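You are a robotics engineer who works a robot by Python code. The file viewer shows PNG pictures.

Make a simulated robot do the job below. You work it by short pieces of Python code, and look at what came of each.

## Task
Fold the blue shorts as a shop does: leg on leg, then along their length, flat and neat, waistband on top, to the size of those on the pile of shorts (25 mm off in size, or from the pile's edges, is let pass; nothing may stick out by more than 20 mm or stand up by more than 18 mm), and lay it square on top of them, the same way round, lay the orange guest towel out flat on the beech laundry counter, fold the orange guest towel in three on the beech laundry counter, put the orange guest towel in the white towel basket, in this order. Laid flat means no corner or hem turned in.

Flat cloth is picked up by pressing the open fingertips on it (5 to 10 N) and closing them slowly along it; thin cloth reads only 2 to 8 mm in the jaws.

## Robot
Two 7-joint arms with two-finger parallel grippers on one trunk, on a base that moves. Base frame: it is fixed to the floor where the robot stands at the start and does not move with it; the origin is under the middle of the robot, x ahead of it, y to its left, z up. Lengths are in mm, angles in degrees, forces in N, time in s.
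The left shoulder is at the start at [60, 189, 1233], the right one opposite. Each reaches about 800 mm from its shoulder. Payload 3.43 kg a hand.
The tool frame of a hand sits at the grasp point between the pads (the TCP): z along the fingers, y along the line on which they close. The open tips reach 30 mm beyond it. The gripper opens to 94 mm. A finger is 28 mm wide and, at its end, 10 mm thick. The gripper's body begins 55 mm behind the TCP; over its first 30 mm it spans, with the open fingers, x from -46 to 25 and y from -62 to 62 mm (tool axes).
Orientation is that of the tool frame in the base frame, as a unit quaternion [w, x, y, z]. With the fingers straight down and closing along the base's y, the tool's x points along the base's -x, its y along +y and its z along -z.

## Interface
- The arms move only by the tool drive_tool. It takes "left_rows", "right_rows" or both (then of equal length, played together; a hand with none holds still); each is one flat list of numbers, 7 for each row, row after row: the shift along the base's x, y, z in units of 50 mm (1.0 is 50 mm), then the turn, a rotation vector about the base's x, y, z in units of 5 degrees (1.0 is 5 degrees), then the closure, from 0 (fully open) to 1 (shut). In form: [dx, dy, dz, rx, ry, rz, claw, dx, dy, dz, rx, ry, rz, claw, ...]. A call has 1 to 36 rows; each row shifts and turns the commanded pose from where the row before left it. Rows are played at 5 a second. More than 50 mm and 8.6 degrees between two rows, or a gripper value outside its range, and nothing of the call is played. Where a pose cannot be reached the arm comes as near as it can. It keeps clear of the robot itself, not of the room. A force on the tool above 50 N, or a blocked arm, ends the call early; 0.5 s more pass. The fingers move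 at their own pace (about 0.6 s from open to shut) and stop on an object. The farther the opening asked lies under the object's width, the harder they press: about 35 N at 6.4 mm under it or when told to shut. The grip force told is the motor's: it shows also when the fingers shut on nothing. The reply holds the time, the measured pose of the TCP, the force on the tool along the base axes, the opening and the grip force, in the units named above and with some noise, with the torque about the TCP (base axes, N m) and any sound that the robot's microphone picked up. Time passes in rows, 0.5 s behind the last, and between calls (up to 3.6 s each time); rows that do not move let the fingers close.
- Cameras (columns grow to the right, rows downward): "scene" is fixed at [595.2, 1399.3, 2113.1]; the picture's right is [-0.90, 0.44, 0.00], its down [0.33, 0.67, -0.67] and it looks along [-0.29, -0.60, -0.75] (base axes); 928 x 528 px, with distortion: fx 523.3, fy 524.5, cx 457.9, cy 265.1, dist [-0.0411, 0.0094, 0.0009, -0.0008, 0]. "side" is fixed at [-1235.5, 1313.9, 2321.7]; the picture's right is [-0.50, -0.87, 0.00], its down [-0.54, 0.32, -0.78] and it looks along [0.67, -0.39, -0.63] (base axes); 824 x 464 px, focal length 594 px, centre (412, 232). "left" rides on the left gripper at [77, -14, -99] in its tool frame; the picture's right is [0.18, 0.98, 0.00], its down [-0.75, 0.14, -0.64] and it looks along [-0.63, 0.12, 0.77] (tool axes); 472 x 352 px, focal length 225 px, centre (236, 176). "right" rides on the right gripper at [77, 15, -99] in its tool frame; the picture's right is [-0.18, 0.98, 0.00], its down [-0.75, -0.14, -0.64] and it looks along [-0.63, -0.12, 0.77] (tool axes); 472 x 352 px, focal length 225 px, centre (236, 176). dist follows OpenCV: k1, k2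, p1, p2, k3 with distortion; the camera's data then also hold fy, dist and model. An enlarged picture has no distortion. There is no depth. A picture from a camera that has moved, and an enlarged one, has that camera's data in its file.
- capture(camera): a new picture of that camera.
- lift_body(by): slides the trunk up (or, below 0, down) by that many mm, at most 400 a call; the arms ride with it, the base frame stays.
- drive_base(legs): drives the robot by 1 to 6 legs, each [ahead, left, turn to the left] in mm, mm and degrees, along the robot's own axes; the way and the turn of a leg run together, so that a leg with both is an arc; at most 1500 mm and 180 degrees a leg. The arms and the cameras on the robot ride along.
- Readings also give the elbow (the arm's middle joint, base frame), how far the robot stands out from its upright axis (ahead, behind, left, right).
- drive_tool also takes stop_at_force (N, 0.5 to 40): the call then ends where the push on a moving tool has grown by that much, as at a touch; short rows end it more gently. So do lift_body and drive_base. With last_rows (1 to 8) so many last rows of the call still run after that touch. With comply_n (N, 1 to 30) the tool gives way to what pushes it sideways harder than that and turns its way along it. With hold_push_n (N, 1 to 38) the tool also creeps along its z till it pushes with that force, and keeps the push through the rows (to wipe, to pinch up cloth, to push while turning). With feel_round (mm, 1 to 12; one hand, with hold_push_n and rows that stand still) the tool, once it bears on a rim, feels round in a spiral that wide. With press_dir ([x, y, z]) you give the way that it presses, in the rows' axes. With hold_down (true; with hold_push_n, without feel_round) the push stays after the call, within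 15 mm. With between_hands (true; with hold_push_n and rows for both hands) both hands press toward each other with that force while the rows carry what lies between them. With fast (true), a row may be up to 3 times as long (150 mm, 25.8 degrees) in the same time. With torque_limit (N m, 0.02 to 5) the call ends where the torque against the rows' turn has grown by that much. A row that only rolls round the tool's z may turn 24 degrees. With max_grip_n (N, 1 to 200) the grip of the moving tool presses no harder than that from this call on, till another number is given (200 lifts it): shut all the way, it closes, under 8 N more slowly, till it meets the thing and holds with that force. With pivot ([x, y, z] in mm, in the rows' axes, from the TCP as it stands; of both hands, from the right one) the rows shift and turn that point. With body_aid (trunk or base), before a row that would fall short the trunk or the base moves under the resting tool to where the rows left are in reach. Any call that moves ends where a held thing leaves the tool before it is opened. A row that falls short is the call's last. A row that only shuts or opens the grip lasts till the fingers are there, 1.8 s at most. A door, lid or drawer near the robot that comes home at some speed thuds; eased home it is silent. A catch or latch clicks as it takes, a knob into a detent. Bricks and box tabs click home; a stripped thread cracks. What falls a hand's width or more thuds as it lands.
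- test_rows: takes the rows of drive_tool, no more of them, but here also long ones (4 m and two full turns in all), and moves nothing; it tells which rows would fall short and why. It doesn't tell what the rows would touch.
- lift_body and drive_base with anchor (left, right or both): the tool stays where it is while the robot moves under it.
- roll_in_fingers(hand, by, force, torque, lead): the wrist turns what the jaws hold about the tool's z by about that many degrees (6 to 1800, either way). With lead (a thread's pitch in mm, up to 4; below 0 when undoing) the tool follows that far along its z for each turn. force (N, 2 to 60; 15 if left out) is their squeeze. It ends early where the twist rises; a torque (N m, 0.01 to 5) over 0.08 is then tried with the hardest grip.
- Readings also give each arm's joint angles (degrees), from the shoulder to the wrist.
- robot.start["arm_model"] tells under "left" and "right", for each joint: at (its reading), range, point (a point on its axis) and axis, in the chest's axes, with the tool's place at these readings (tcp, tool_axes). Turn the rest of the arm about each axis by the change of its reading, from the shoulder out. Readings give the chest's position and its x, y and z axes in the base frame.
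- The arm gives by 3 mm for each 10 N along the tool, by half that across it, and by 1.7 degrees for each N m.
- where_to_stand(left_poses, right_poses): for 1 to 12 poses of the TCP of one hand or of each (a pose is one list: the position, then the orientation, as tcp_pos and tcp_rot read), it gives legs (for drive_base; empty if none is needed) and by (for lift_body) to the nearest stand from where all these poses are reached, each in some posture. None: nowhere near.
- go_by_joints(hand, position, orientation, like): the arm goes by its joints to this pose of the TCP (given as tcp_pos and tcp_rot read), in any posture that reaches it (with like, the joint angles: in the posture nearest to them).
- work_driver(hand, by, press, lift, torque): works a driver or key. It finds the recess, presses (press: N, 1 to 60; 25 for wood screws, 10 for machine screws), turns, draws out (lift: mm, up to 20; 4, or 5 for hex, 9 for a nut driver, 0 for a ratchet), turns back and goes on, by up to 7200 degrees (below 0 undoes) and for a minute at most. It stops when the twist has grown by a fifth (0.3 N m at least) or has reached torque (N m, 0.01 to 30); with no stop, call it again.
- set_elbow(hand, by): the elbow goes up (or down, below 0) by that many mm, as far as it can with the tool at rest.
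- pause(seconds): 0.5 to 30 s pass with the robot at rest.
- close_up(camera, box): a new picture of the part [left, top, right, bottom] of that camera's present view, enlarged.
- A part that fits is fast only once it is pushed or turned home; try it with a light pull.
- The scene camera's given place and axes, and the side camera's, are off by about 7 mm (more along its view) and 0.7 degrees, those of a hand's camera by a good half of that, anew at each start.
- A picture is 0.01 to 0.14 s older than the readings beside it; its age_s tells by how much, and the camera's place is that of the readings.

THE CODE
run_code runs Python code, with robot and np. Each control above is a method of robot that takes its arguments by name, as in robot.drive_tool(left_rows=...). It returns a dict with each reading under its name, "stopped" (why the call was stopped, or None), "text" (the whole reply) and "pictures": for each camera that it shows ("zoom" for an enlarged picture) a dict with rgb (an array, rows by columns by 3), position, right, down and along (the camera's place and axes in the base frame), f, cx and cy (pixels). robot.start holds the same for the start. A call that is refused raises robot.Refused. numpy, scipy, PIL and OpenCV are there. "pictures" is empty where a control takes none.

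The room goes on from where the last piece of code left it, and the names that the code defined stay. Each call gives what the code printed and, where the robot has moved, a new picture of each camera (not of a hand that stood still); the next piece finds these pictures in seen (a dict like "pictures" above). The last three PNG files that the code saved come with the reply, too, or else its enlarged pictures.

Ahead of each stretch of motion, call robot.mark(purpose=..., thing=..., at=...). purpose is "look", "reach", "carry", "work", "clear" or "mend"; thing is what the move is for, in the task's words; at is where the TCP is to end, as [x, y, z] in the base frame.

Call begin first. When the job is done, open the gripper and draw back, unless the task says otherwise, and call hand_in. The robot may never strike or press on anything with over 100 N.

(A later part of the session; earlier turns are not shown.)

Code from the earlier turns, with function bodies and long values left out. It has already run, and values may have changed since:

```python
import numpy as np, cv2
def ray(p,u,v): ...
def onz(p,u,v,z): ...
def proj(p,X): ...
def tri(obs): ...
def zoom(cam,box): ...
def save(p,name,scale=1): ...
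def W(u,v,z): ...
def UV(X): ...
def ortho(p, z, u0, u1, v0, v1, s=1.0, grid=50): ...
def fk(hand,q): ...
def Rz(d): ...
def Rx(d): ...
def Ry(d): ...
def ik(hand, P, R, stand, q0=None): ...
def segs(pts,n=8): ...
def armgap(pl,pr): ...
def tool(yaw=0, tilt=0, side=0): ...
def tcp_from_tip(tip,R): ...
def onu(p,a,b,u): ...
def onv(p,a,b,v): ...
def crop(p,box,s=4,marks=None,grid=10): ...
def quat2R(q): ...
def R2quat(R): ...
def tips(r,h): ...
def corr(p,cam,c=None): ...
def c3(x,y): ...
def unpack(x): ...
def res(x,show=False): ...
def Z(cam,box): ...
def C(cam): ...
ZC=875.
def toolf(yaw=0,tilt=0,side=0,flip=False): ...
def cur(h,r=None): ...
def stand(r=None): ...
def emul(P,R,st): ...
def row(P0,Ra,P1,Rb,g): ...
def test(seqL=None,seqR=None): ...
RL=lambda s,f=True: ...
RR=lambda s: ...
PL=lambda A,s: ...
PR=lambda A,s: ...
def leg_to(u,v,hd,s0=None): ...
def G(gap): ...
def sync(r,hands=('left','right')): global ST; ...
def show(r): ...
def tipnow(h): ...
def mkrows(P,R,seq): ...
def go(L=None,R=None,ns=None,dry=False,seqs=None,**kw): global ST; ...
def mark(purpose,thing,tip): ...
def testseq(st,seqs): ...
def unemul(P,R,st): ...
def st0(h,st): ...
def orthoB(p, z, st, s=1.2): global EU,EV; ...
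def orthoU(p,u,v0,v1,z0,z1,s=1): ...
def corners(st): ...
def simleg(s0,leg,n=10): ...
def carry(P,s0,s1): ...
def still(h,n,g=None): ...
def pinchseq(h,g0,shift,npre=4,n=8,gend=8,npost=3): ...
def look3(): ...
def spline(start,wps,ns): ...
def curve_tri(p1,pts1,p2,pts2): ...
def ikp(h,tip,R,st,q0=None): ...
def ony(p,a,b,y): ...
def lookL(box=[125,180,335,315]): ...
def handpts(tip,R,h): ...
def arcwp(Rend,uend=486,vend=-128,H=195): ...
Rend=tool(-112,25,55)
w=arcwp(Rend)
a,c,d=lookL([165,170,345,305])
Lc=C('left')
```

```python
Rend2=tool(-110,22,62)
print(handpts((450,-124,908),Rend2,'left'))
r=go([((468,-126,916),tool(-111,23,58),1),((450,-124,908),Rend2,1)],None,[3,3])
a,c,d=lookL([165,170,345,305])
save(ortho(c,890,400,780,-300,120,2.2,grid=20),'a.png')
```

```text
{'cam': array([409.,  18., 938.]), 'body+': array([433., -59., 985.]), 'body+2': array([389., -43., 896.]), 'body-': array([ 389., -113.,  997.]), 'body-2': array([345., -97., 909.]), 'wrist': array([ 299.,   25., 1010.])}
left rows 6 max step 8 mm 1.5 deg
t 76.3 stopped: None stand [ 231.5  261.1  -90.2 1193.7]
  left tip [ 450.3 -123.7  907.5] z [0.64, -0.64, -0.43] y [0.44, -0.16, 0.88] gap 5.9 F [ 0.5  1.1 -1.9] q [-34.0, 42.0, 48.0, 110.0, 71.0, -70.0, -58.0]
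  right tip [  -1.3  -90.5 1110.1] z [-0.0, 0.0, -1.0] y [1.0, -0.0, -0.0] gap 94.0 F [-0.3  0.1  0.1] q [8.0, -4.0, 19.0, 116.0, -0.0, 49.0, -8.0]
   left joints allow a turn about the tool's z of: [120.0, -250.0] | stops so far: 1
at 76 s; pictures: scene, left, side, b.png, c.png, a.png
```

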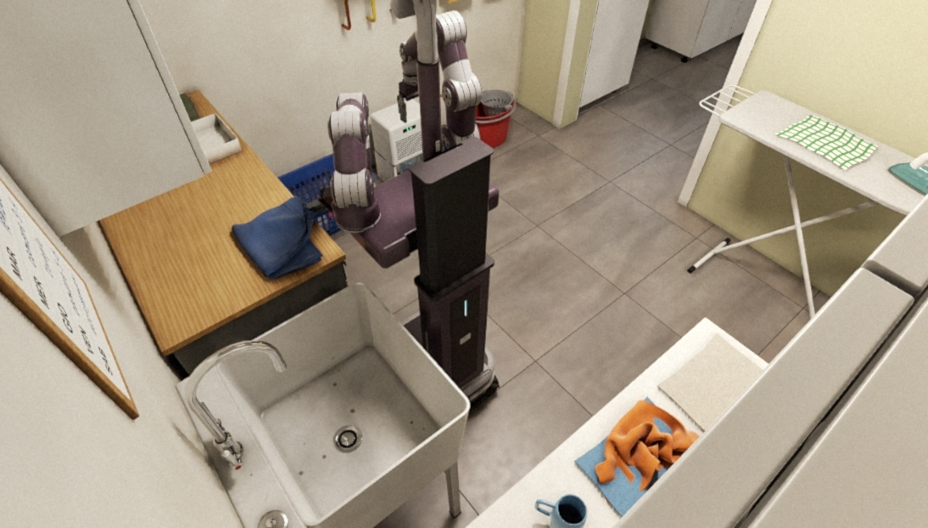

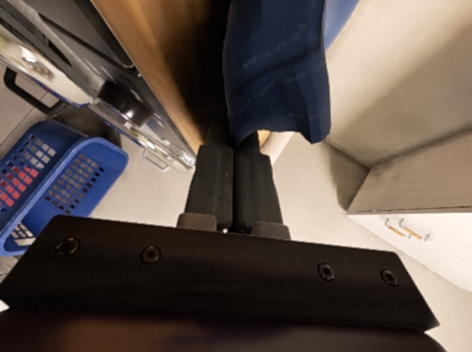

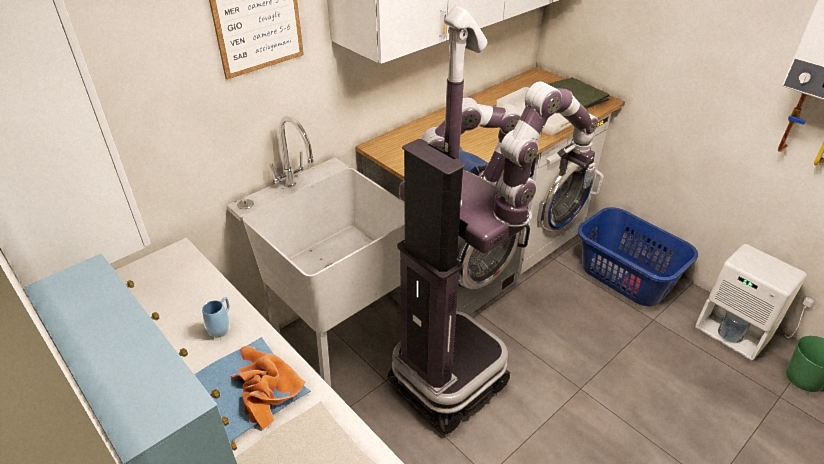

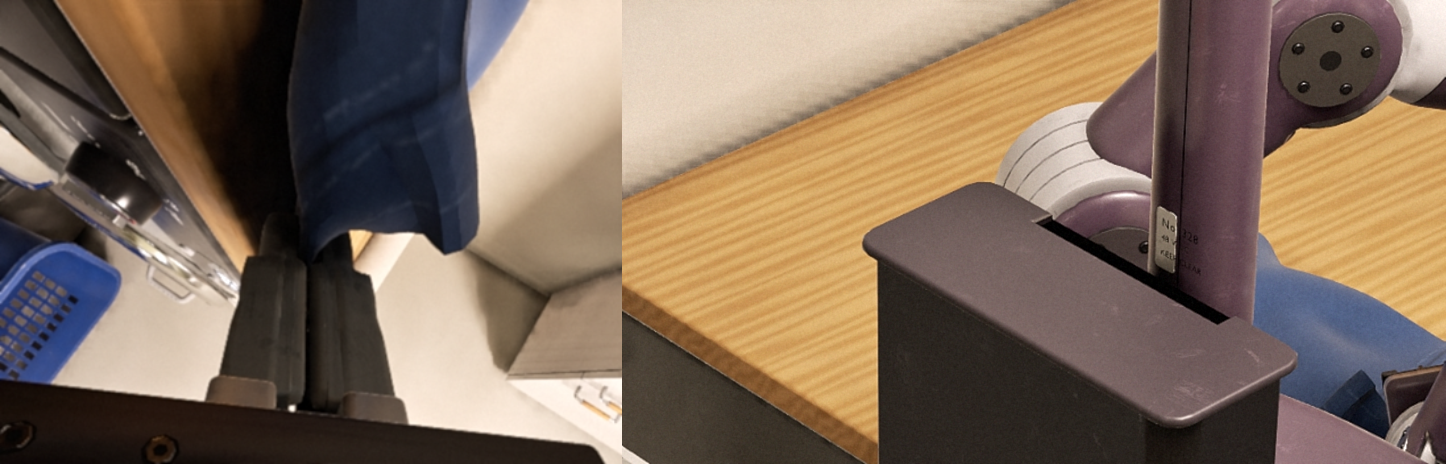

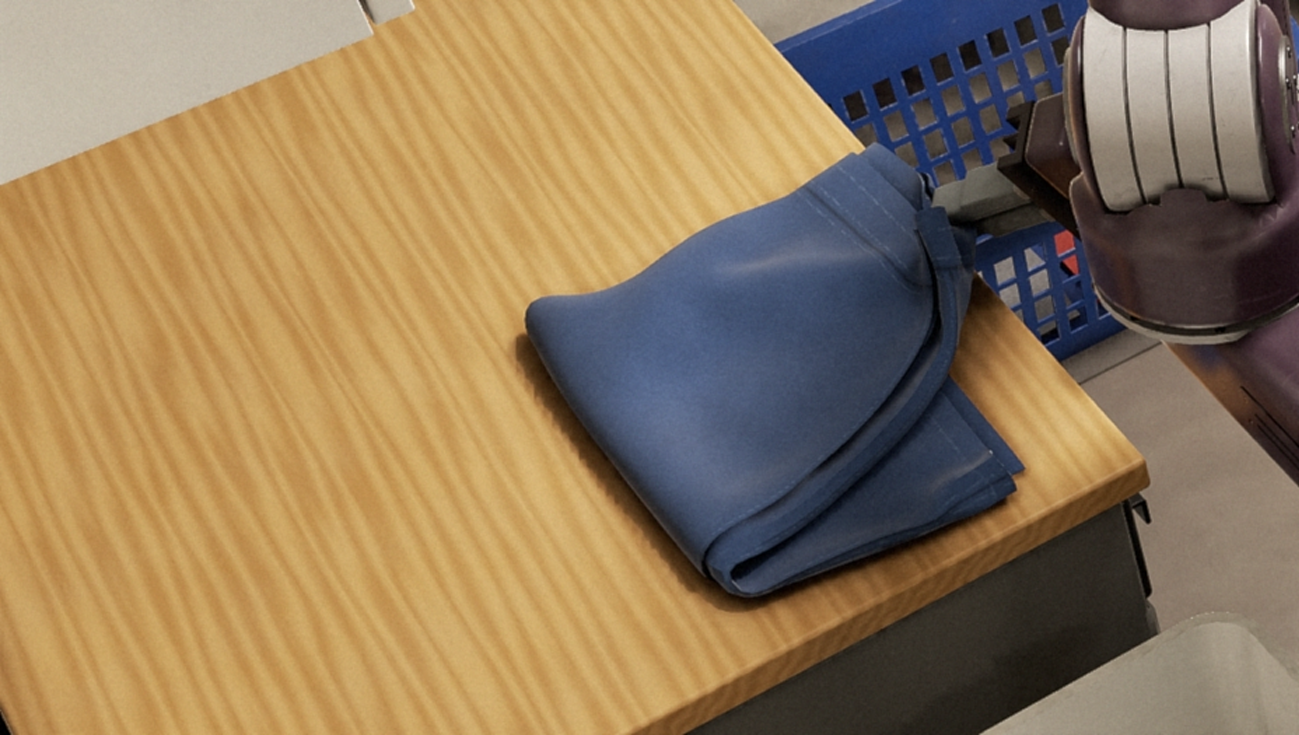

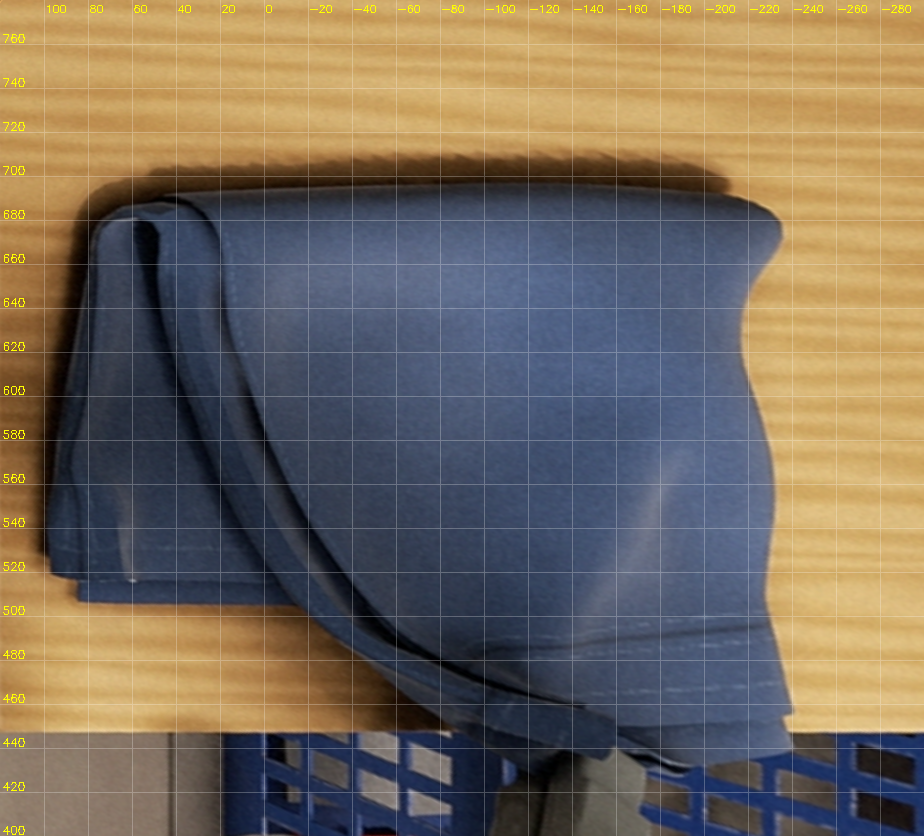

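```python
mark('clear','blue shorts',(400,-60,ZC+50))
wl=[((450,-124,911),Rend2,G(30)),((446,-95,908),tool(-104,14,62),G(32)),((438,-62,905),tool(-98,8,62),G(32)),((405,-50,915),tool(-96,6,60),G(40))]
for x in wl: print(handpts(x[0],x[1],'left'))
go(wl,None,[3,3,3,3],dry=True)
```

```text
{'cam': array([409.,  18., 941.]), 'body+': array([433., -59., 988.]), 'body+2': array([389., -43., 899.]), 'body-': array([ 389., -113., 1000.]), 'body-2': array([345., -97., 912.]), 'wrist': array([ 299.,   25., 1013.])}
{'cam': array([374.,  32., 946.]), 'body+': array([414., -41., 988.]), 'body+2': array([369., -30., 900.]), 'body-': array([ 383., -104.,  996.]), 'body-2': array([337., -93., 908.]), 'wrist': array([ 264.,    9., 1015.])}
{'cam': array([342.,  47., 948.]), 'body+': array([396., -19., 987.]), 'body+2': array([349., -13., 899.]), 'body-': array([377., -88., 992.]), 'body-2': array([331., -81., 903.]), 'wrist': array([ 239.,   -1., 1014.])}
{'cam': array([304.,  51., 963.]), 'body+': array([363., -12., 999.]), 'body+2': array([313.,  -6., 913.]), 'body-': array([ 349.,  -81., 1003.]), 'body-2': array([299., -76., 916.]), 'wrist': array([ 206.,   -4., 1032.])}
left rows 12 max step 15 mm 4.5 deg
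every row is in reach
at 76 s; pictures: scene, side
```

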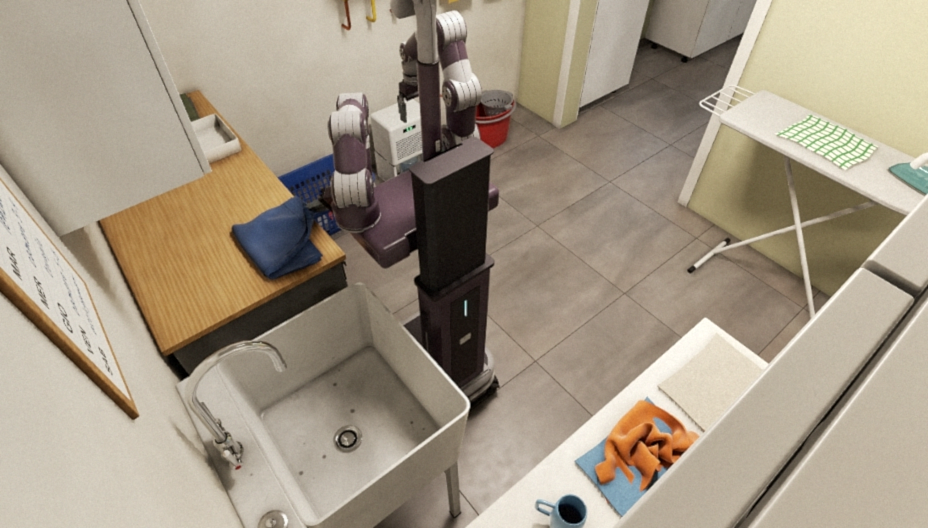

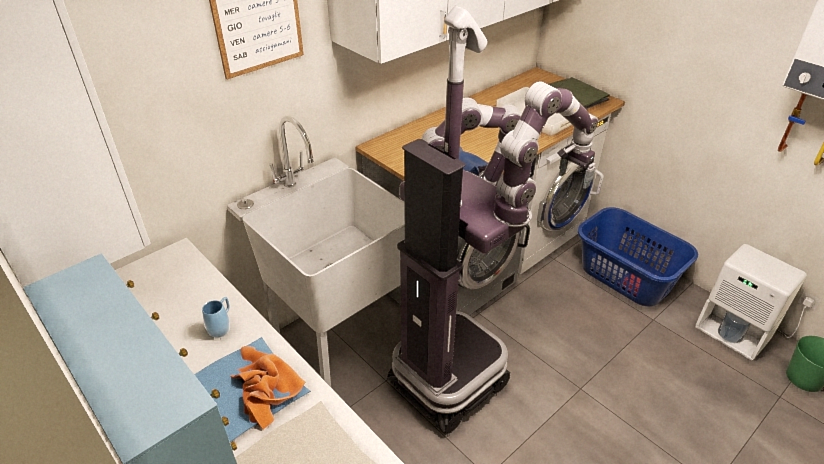

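```python
wl=[((450,-124,910),Rend2,G(28)),((454,-92,909),tool(-104,14,60),G(30)),((455,-55,908),tool(-98,8,58),G(30))]
r=go(wl,None,[3,3,4])
a,c,d=lookL([165,170,345,305])
```

```text
left rows 10 max step 11 mm 4.6 deg
t 79.3 stopped: None stand [ 231.5  261.1  -90.2 1193.7]
  left tip [455.5 -54.9 908.3] z [0.81, -0.25, -0.53] y [0.52, -0.08, 0.85] gap 30.0 F [-0.1  0.8 -1.1] q [-38.0, 42.0, 38.0, 112.0, 103.0, -55.0, -72.0]
  right tip [  -1.7  -90.4 1110. ] z [-0.0, -0.0, -1.0] y [1.0, -0.0, -0.0] gap 94.0 F [-0.3  0.2  0.1] q [8.0, -4.0, 19.0, 116.0, -0.0, 49.0, -8.0]
   left joints allow a turn about the tool's z of: [100.0, -260.0] | stops so far: 1
at 79 s; pictures: scene, left, side, b.png, c.png
```

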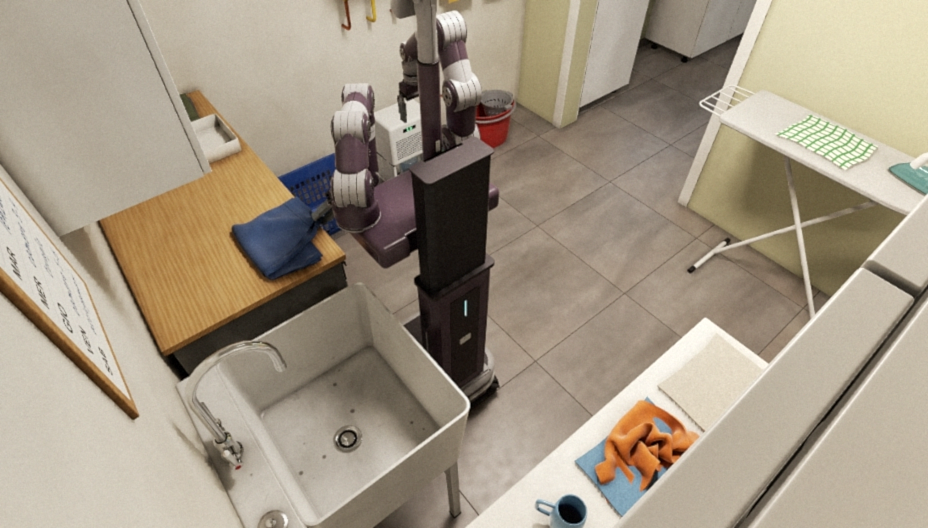

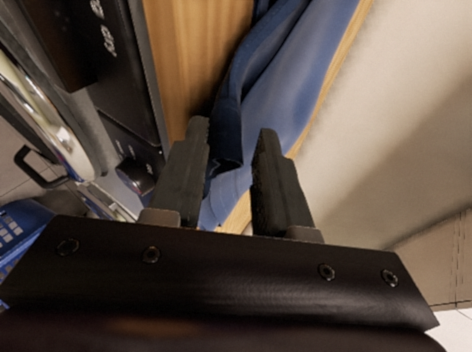

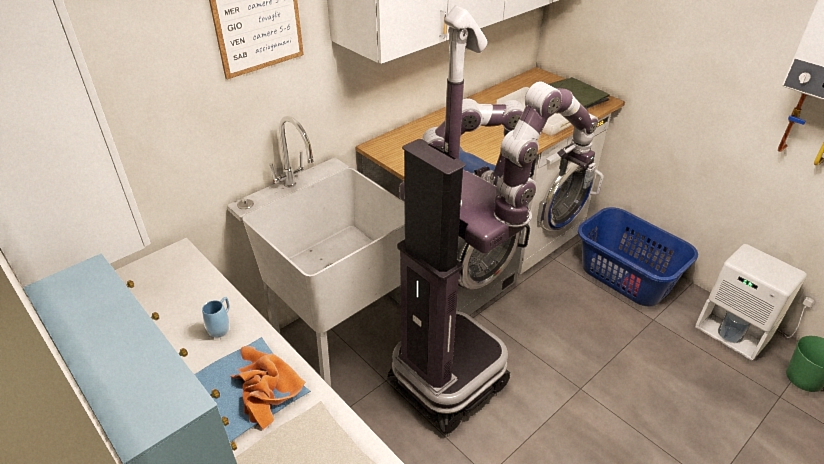

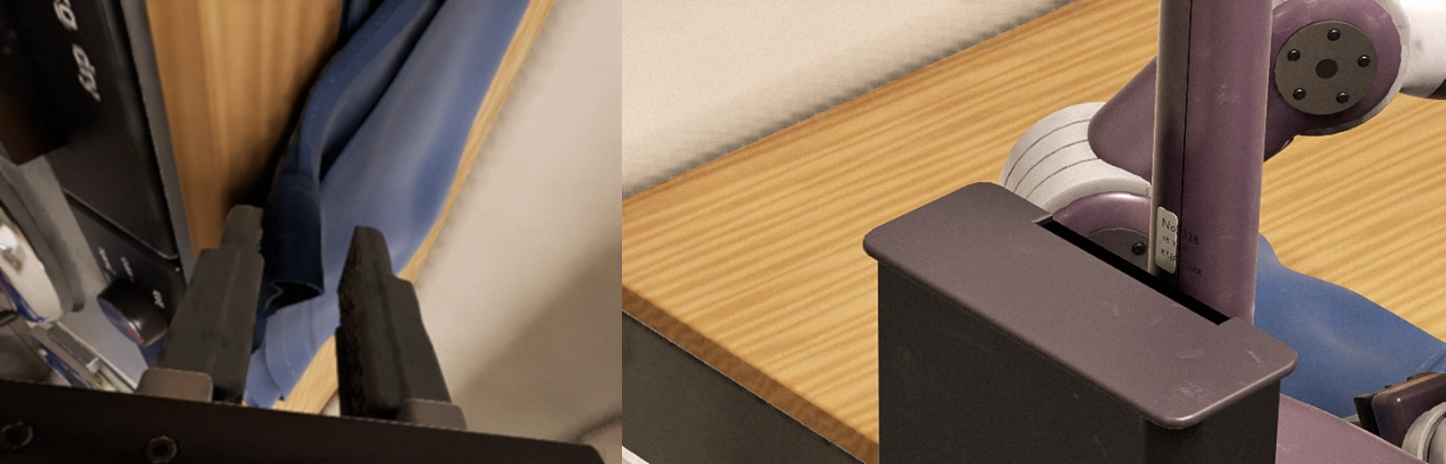

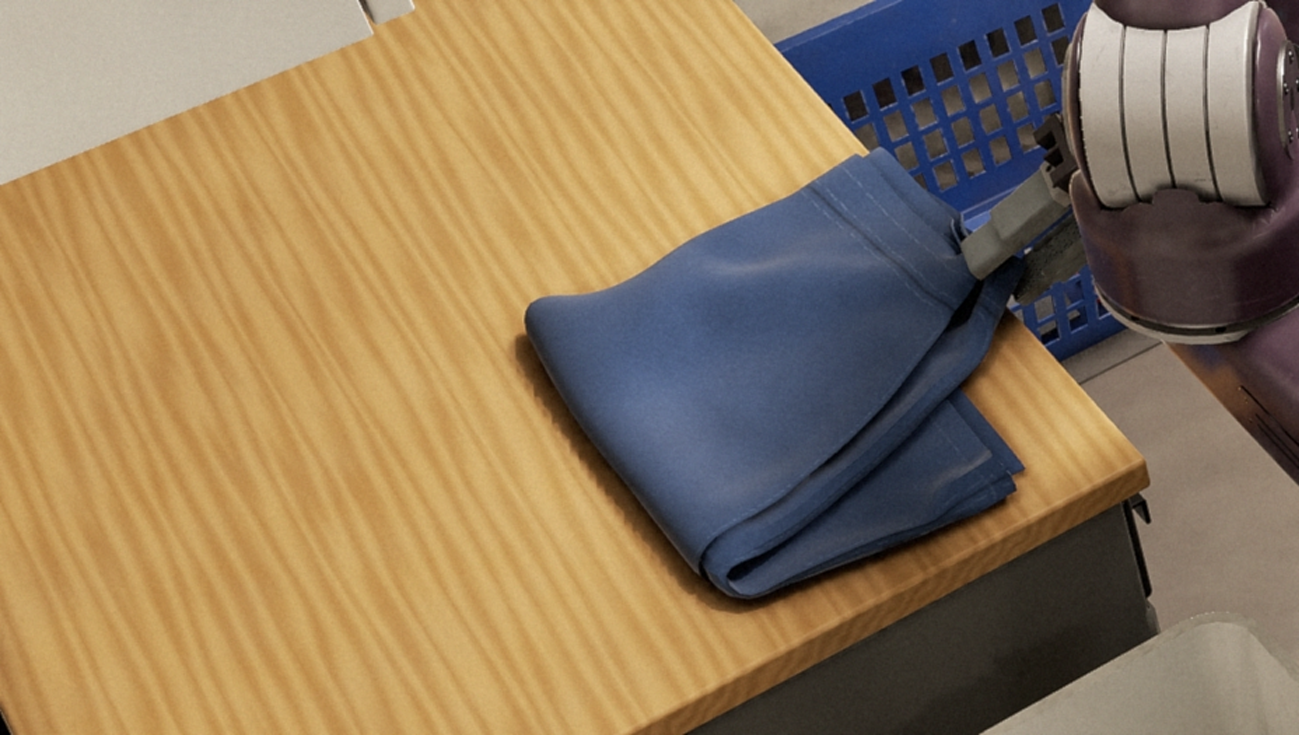

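```python
mark('clear','blue shorts',(600,-60,ZC+150))
wl=[((432,-18,908),tool(-96,6,57),G(34)),((450,-20,985),tool(-94,4,36),G(60)),((590,-70,1000),tool(-90,0,0),G(94))]
go(wl,None,[4,5,7],dry=True)
r=go(wl,None,[4,5,7])
a,c,d=lookL([165,170,345,305])
save(ortho(c,895,400,780,-300,120,2.2,grid=20),'a.png')
```

```text
left rows 16 max step 31 mm 5.2 deg
left hand would fall short: row 6, 7, 8, 9, 10, 11 (row 6: the arm would meet the robot's body; short by 11.0 mm and 2.0 degrees; another posture of the arm reaches the last pose; with body_aid the robot looks for a place from which the rows are in reach)
left rows 16 max step 31 mm 5.2 deg
t 81.0 stopped: None stand [ 231.5  261.1  -90.2 1193.4]
  left tip [434.5 -17.8 923.5] z [0.76, -0.17, -0.62] y [0.63, -0.06, 0.78] gap 44.9 F [-0.1  1.1 -0.8] q [-42.0, 35.0, 36.0, 119.0, 112.0, -47.0, -73.0]
  right tip [  -1.5  -90.5 1109.9] z [-0.0, -0.0, -1.0] y [1.0, -0.0, -0.0] gap 94.0 F [-0.2  0.   0.1] q [8.0, -4.0, 19.0, 116.0, -0.0, 49.0, -8.0]
   left hand out of reach, approached as far as the arm can: row 6 (row 6: the arm would meet the robot's body; short by 11.0 mm and 2.0 degrees) | left joints allow a turn about the tool's z of: [0.0, -270.0] | stops so far: 1
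at 81 s; pictures: scene, left, side, b.png, c.png, a.png
```

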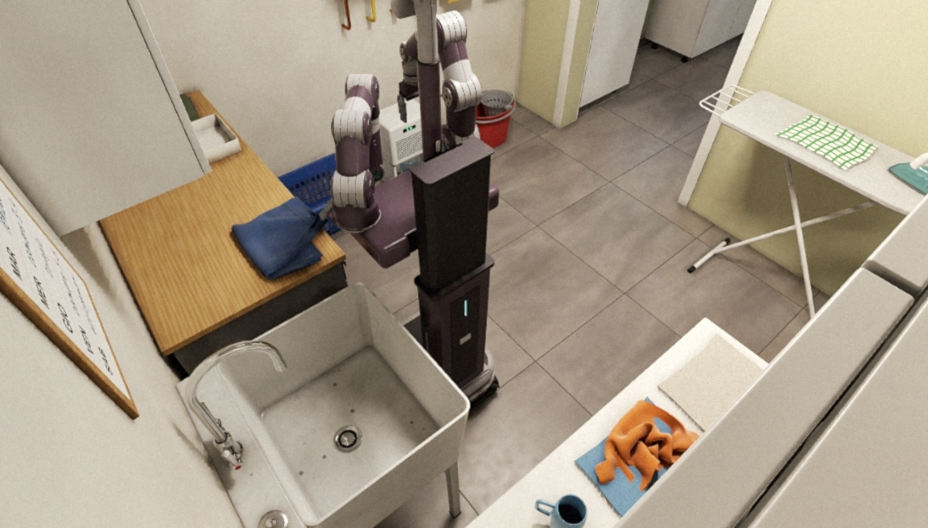

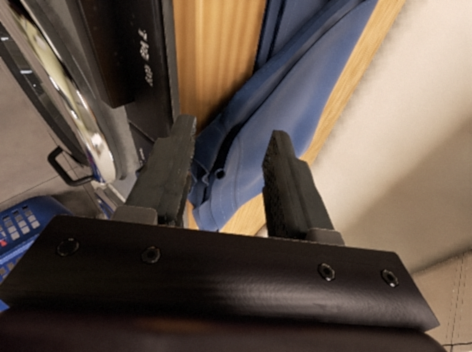

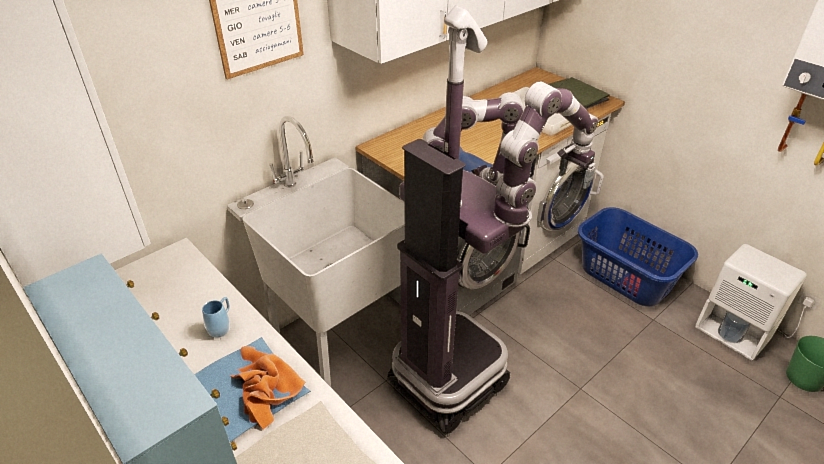

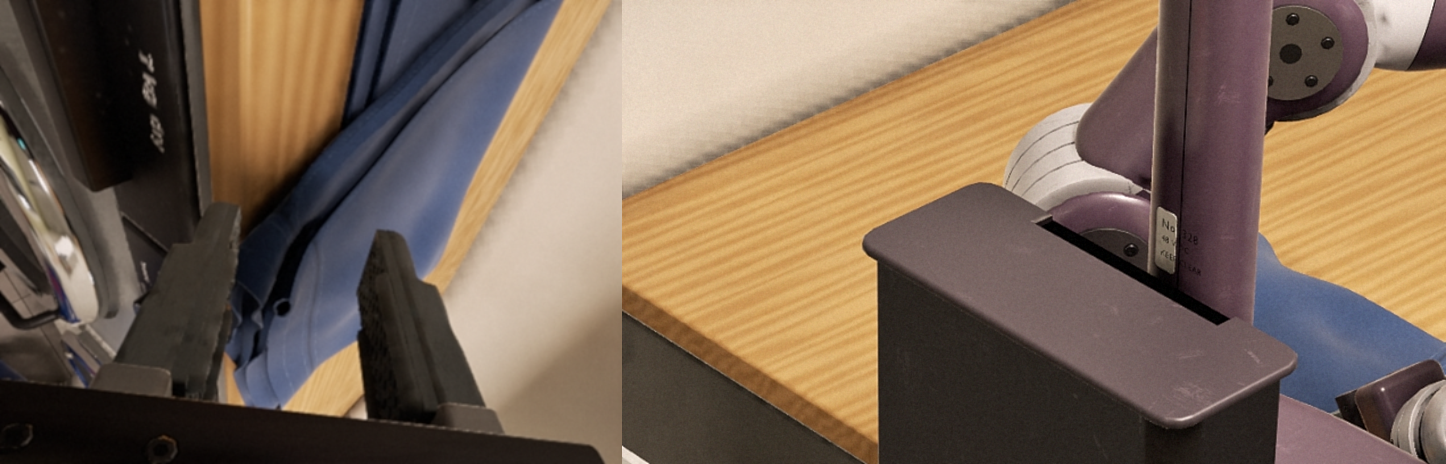

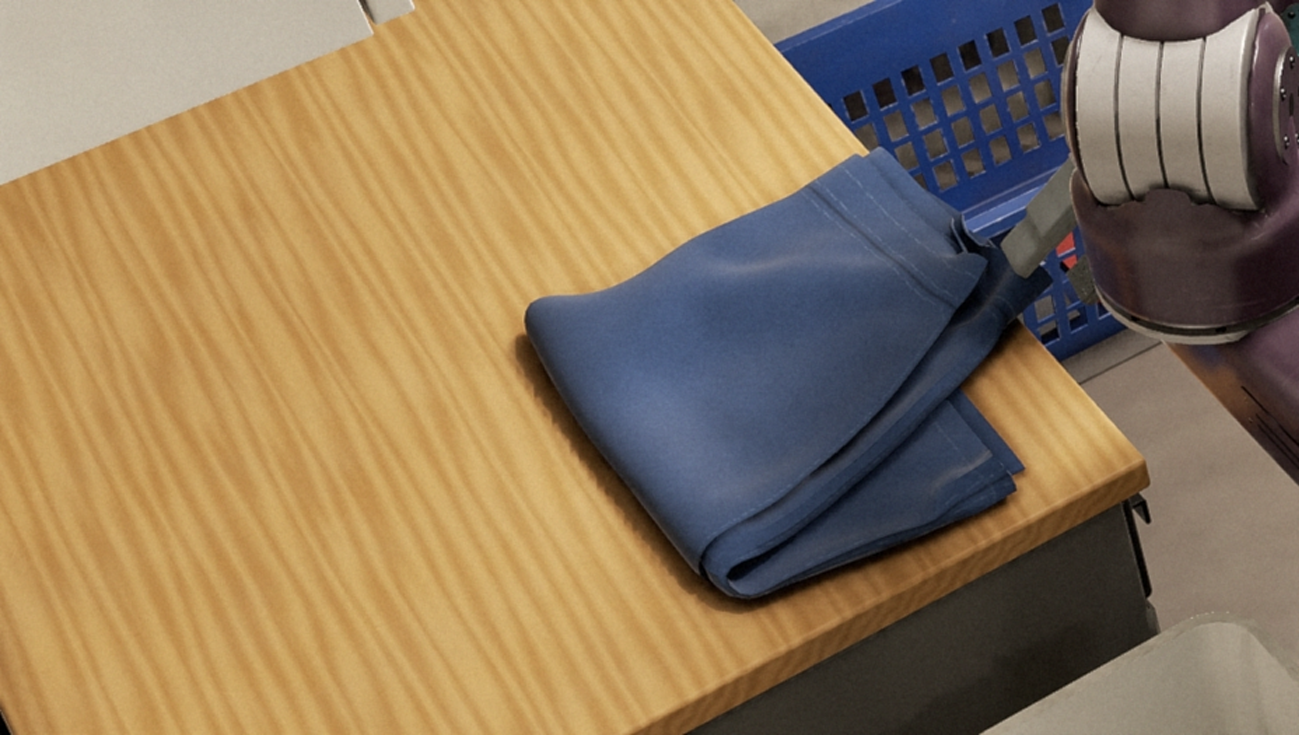

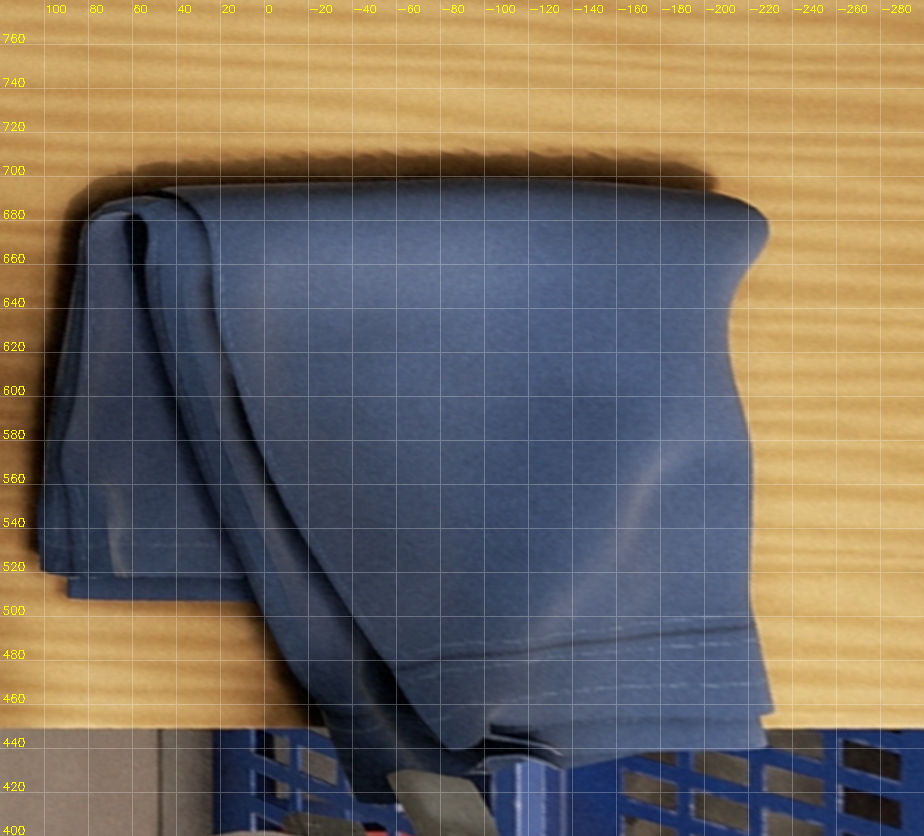

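```python
_go=go
def go(L=None,R=None,ns=None,dry=False,seqs=None,force=False,**kw):
    if seqs is None:
        seqs={h:spline(tipnow(h),w,ns[h] if isinstance(ns,dict) else ns) for h,w in (('left',L),('right',R)) if w is not None}
    args={h+'_rows':mkrows(*cur(h),s)[0] for h,s in seqs.items()}
    t=robot.test_rows(**args)['text']
    if dry or (not force and 'every row is in reach' not in t):
        print({h:np.round(mkrows(*cur(h),s)[1:],1).tolist() for h,s in seqs.items()},t)
        if dry: return 'every row is in reach' in t
        raise RuntimeError('not run')
    return _go(seqs=seqs,**kw)
wl=[((440,-45,965),tool(-95,5,45),G(45)),((500,-85,1000),tool(-92,2,22),G(70)),((620,-70,995),tool(-90,0,0),G(94))]
r=go(wl,None,[3,4,5])
a,c,d=lookL([165,170,345,305])
```

```text
{'left': [31.3, 5.9]} left hand would fall short: row 1, 2, 3, 4, 5, 6, 7, 8, 9, 10, 11, 12 (row 1: the arm would meet the robot's body; short by 13.0 mm and 2.0 degrees; another posture of the arm reaches the last pose; with body_aid the robot looks for a place from which the rows are in reach)
Traceback (most recent call last):
  File "code55", line 14, in <module>
    r=go(wl,None,[3,4,5])
  File "code55", line 11, in go
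    raise RuntimeError('not run')
RuntimeError: not run
at 81 s; pictures: scene, side
```

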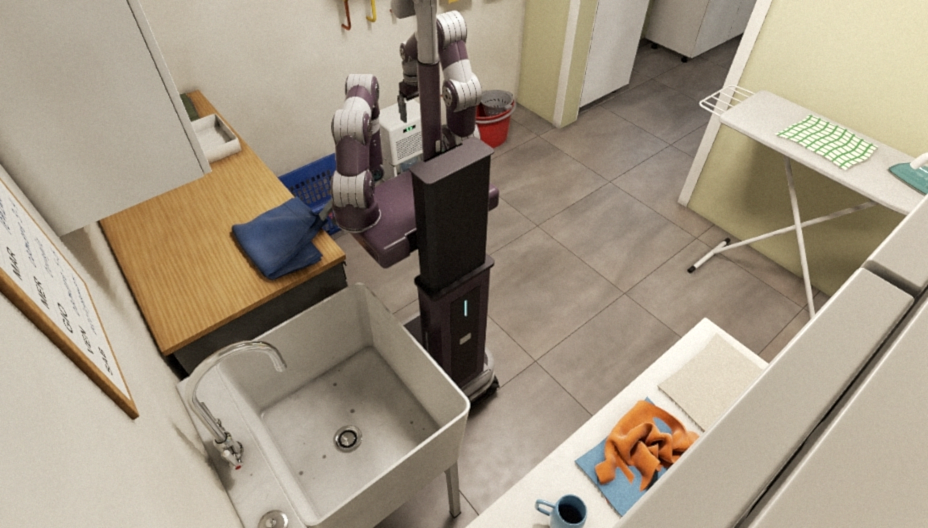

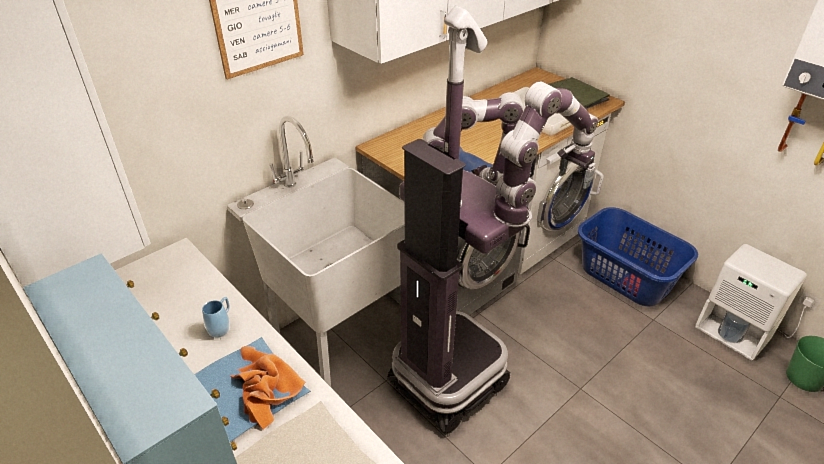

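```python
print(handpts(*tipnow('left')[:2],'left'))
wl=[((432,-40,950),tool(-84,-2,48),G(45)),((490,-95,1000),tool(-84,-2,26),G(70)),((620,-75,995),tool(-90,0,0),G(94))]
r=go(wl,None,[3,4,6])
a,c,d=lookL([165,170,345,305])
```

```text
{'cam': array([340.,  81., 988.]), 'body+': array([ 405.,   19., 1014.]), 'body+2': array([343.,  24., 936.]), 'body-': array([ 393.,  -51., 1018.]), 'body-2': array([331., -46., 941.]), 'wrist': array([ 255.,   22., 1070.])}
{'left': [30.8, 6.0]} left hand would fall short: row 11, 12, 13 (row 11: joint 7 at its end (1 is at the shoulder); short by 15.0 mm and 2.0 degrees; another posture of the arm reaches the last pose; with body_aid the robot looks for a place from which the rows are in reach)
Traceback (most recent call last):
  File "code56", line 4, in <module>
    r=go(wl,None,[3,4,6])
  File "code55", line 11, in go
    raise RuntimeError('not run')
RuntimeError: not run
at 81 s; pictures: scene, side
```

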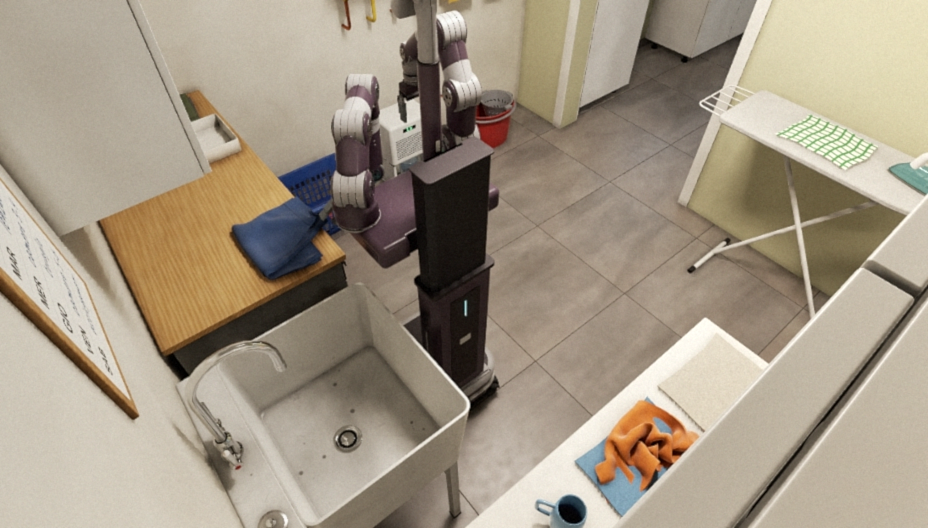

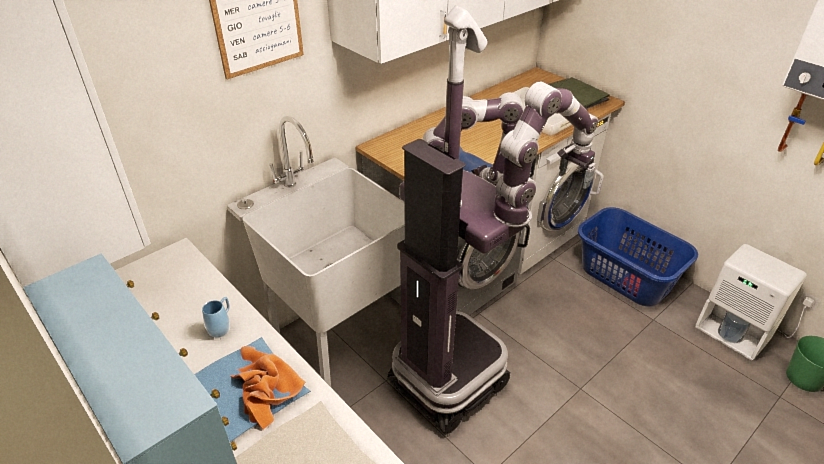

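```python
for t2,s2,t3,s3 in [(18,28,18,11),(24,26,22,13),(14,24,14,8)]:
    wl=[((432,-45,950),tool(-86,3,47),G(45)),((490,-120,1000),tool(-90,t2,s2),G(70)),((600,-115,1000),tool(-90,t3,s3),G(94)),((635,-70,985),tool(-90,0,0),G(94))]
    ok=go(wl,None,[3,5,4,4],dry=True)
    if ok: break
if ok:
    r=go(wl,None,[3,5,4,4]); a,c,d=lookL([165,170,345,305])
```

```text
{'left': [34.6, 5.3]} every row is in reach
left rows 16 max step 35 mm 5.3 deg
t 85.6 stopped: None stand [ 231.5  261.1  -90.2 1196.7]
  left tip [637.4 -69.8 984.5] z [-0.0, 0.0, -1.0] y [1.0, -0.0, -0.0] gap 94.0 F [ 0.5 -0.  -0.2] q [40.0, 23.0, 16.0, 113.0, 0.0, 28.0, -39.0]
  right tip [   0.1  -90.4 1110.1] z [-0.0, 0.0, -1.0] y [1.0, -0.0, -0.0] gap 94.0 F [-0.  -0.1  0. ] q [8.0, -6.0, 23.0, 113.0, -0.0, 49.0, -8.0]
   left joints allow a turn about the tool's z of: [130.0, -210.0] | stops so far: 1
at 86 s; pictures: scene, left, side, b.png, c.png
```

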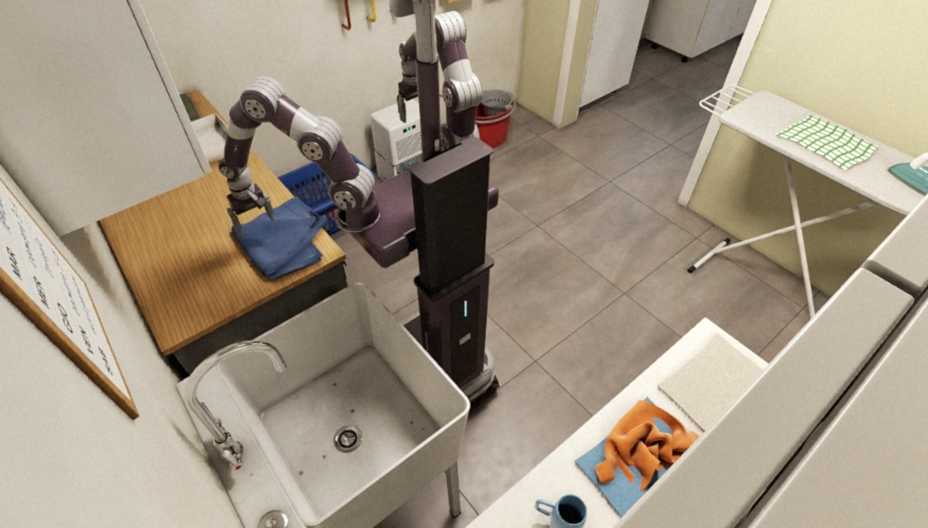

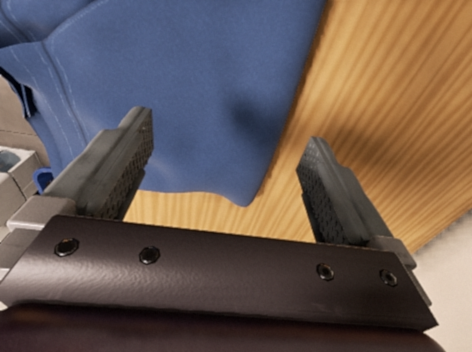

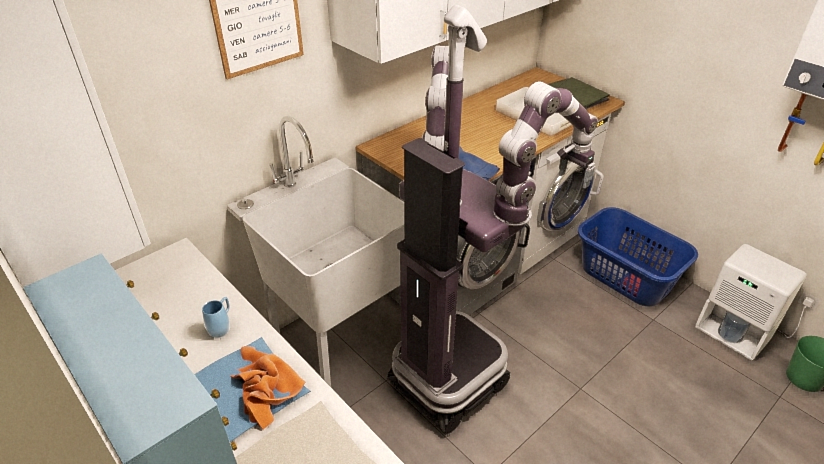

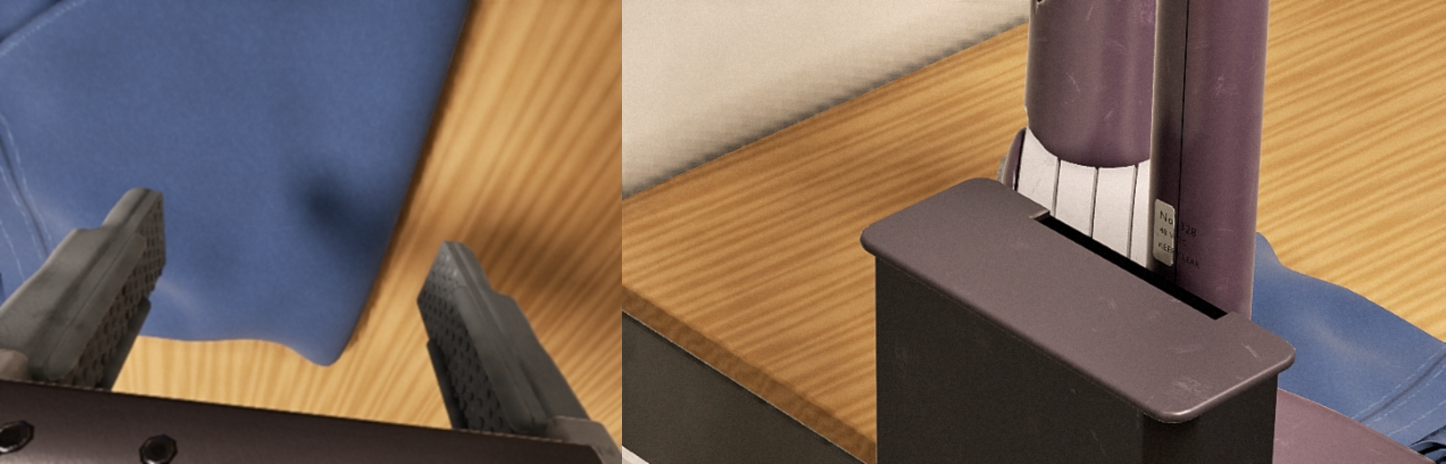

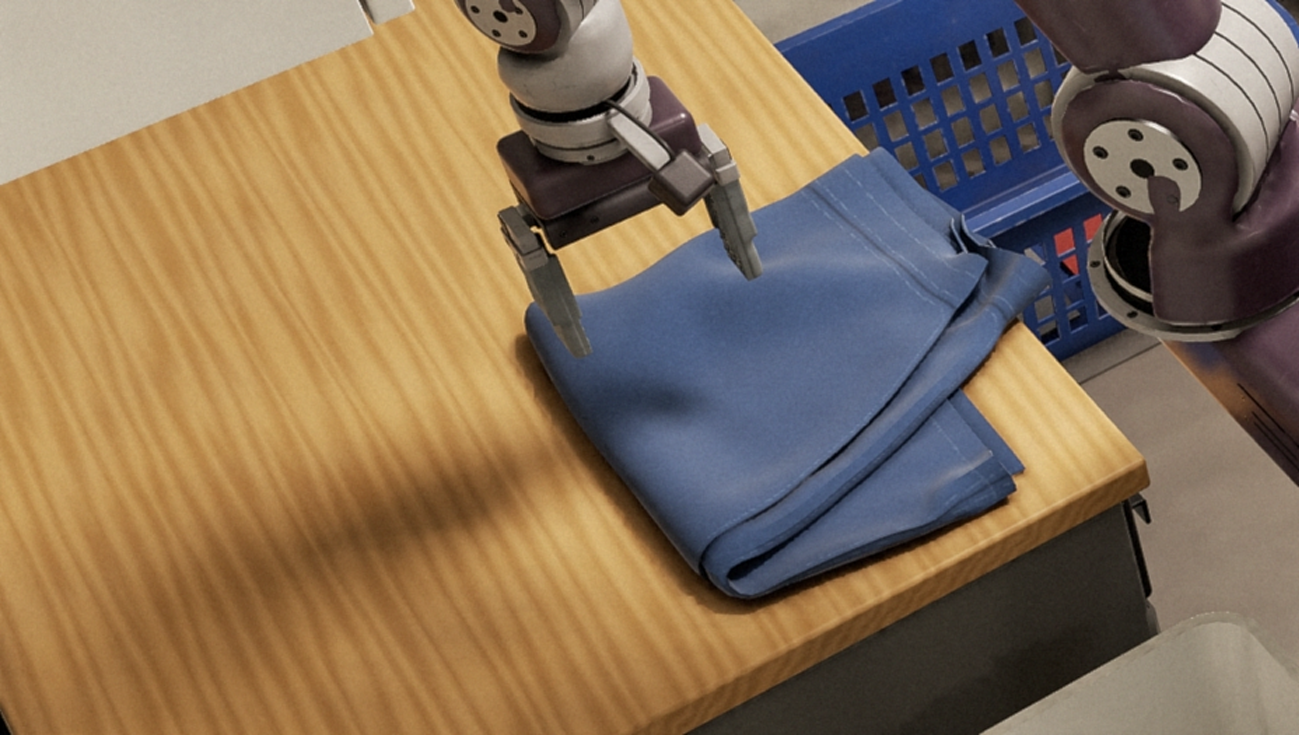

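```python
sA=Z('scene',[275,190,335,245]); lA=Z('left',[0,0,130,190]); dA=Z('side',[455,145,505,183]); 
save(sA,'a.png',1.3); save(lA,'b.png',2); save(dA,'c.png',1.3)
X,e=tri([(c,533/1.4,300/1.4),(a,325/1.318,365/1.318),(d,640,235)]);print('crotch corner top',UV(X),e)
```

```text
crotch corner top [ 679.3 -224.   899.8] [0.7, 1.2, 0.7]
at 86 s; pictures: a.png, b.png, c.png
```

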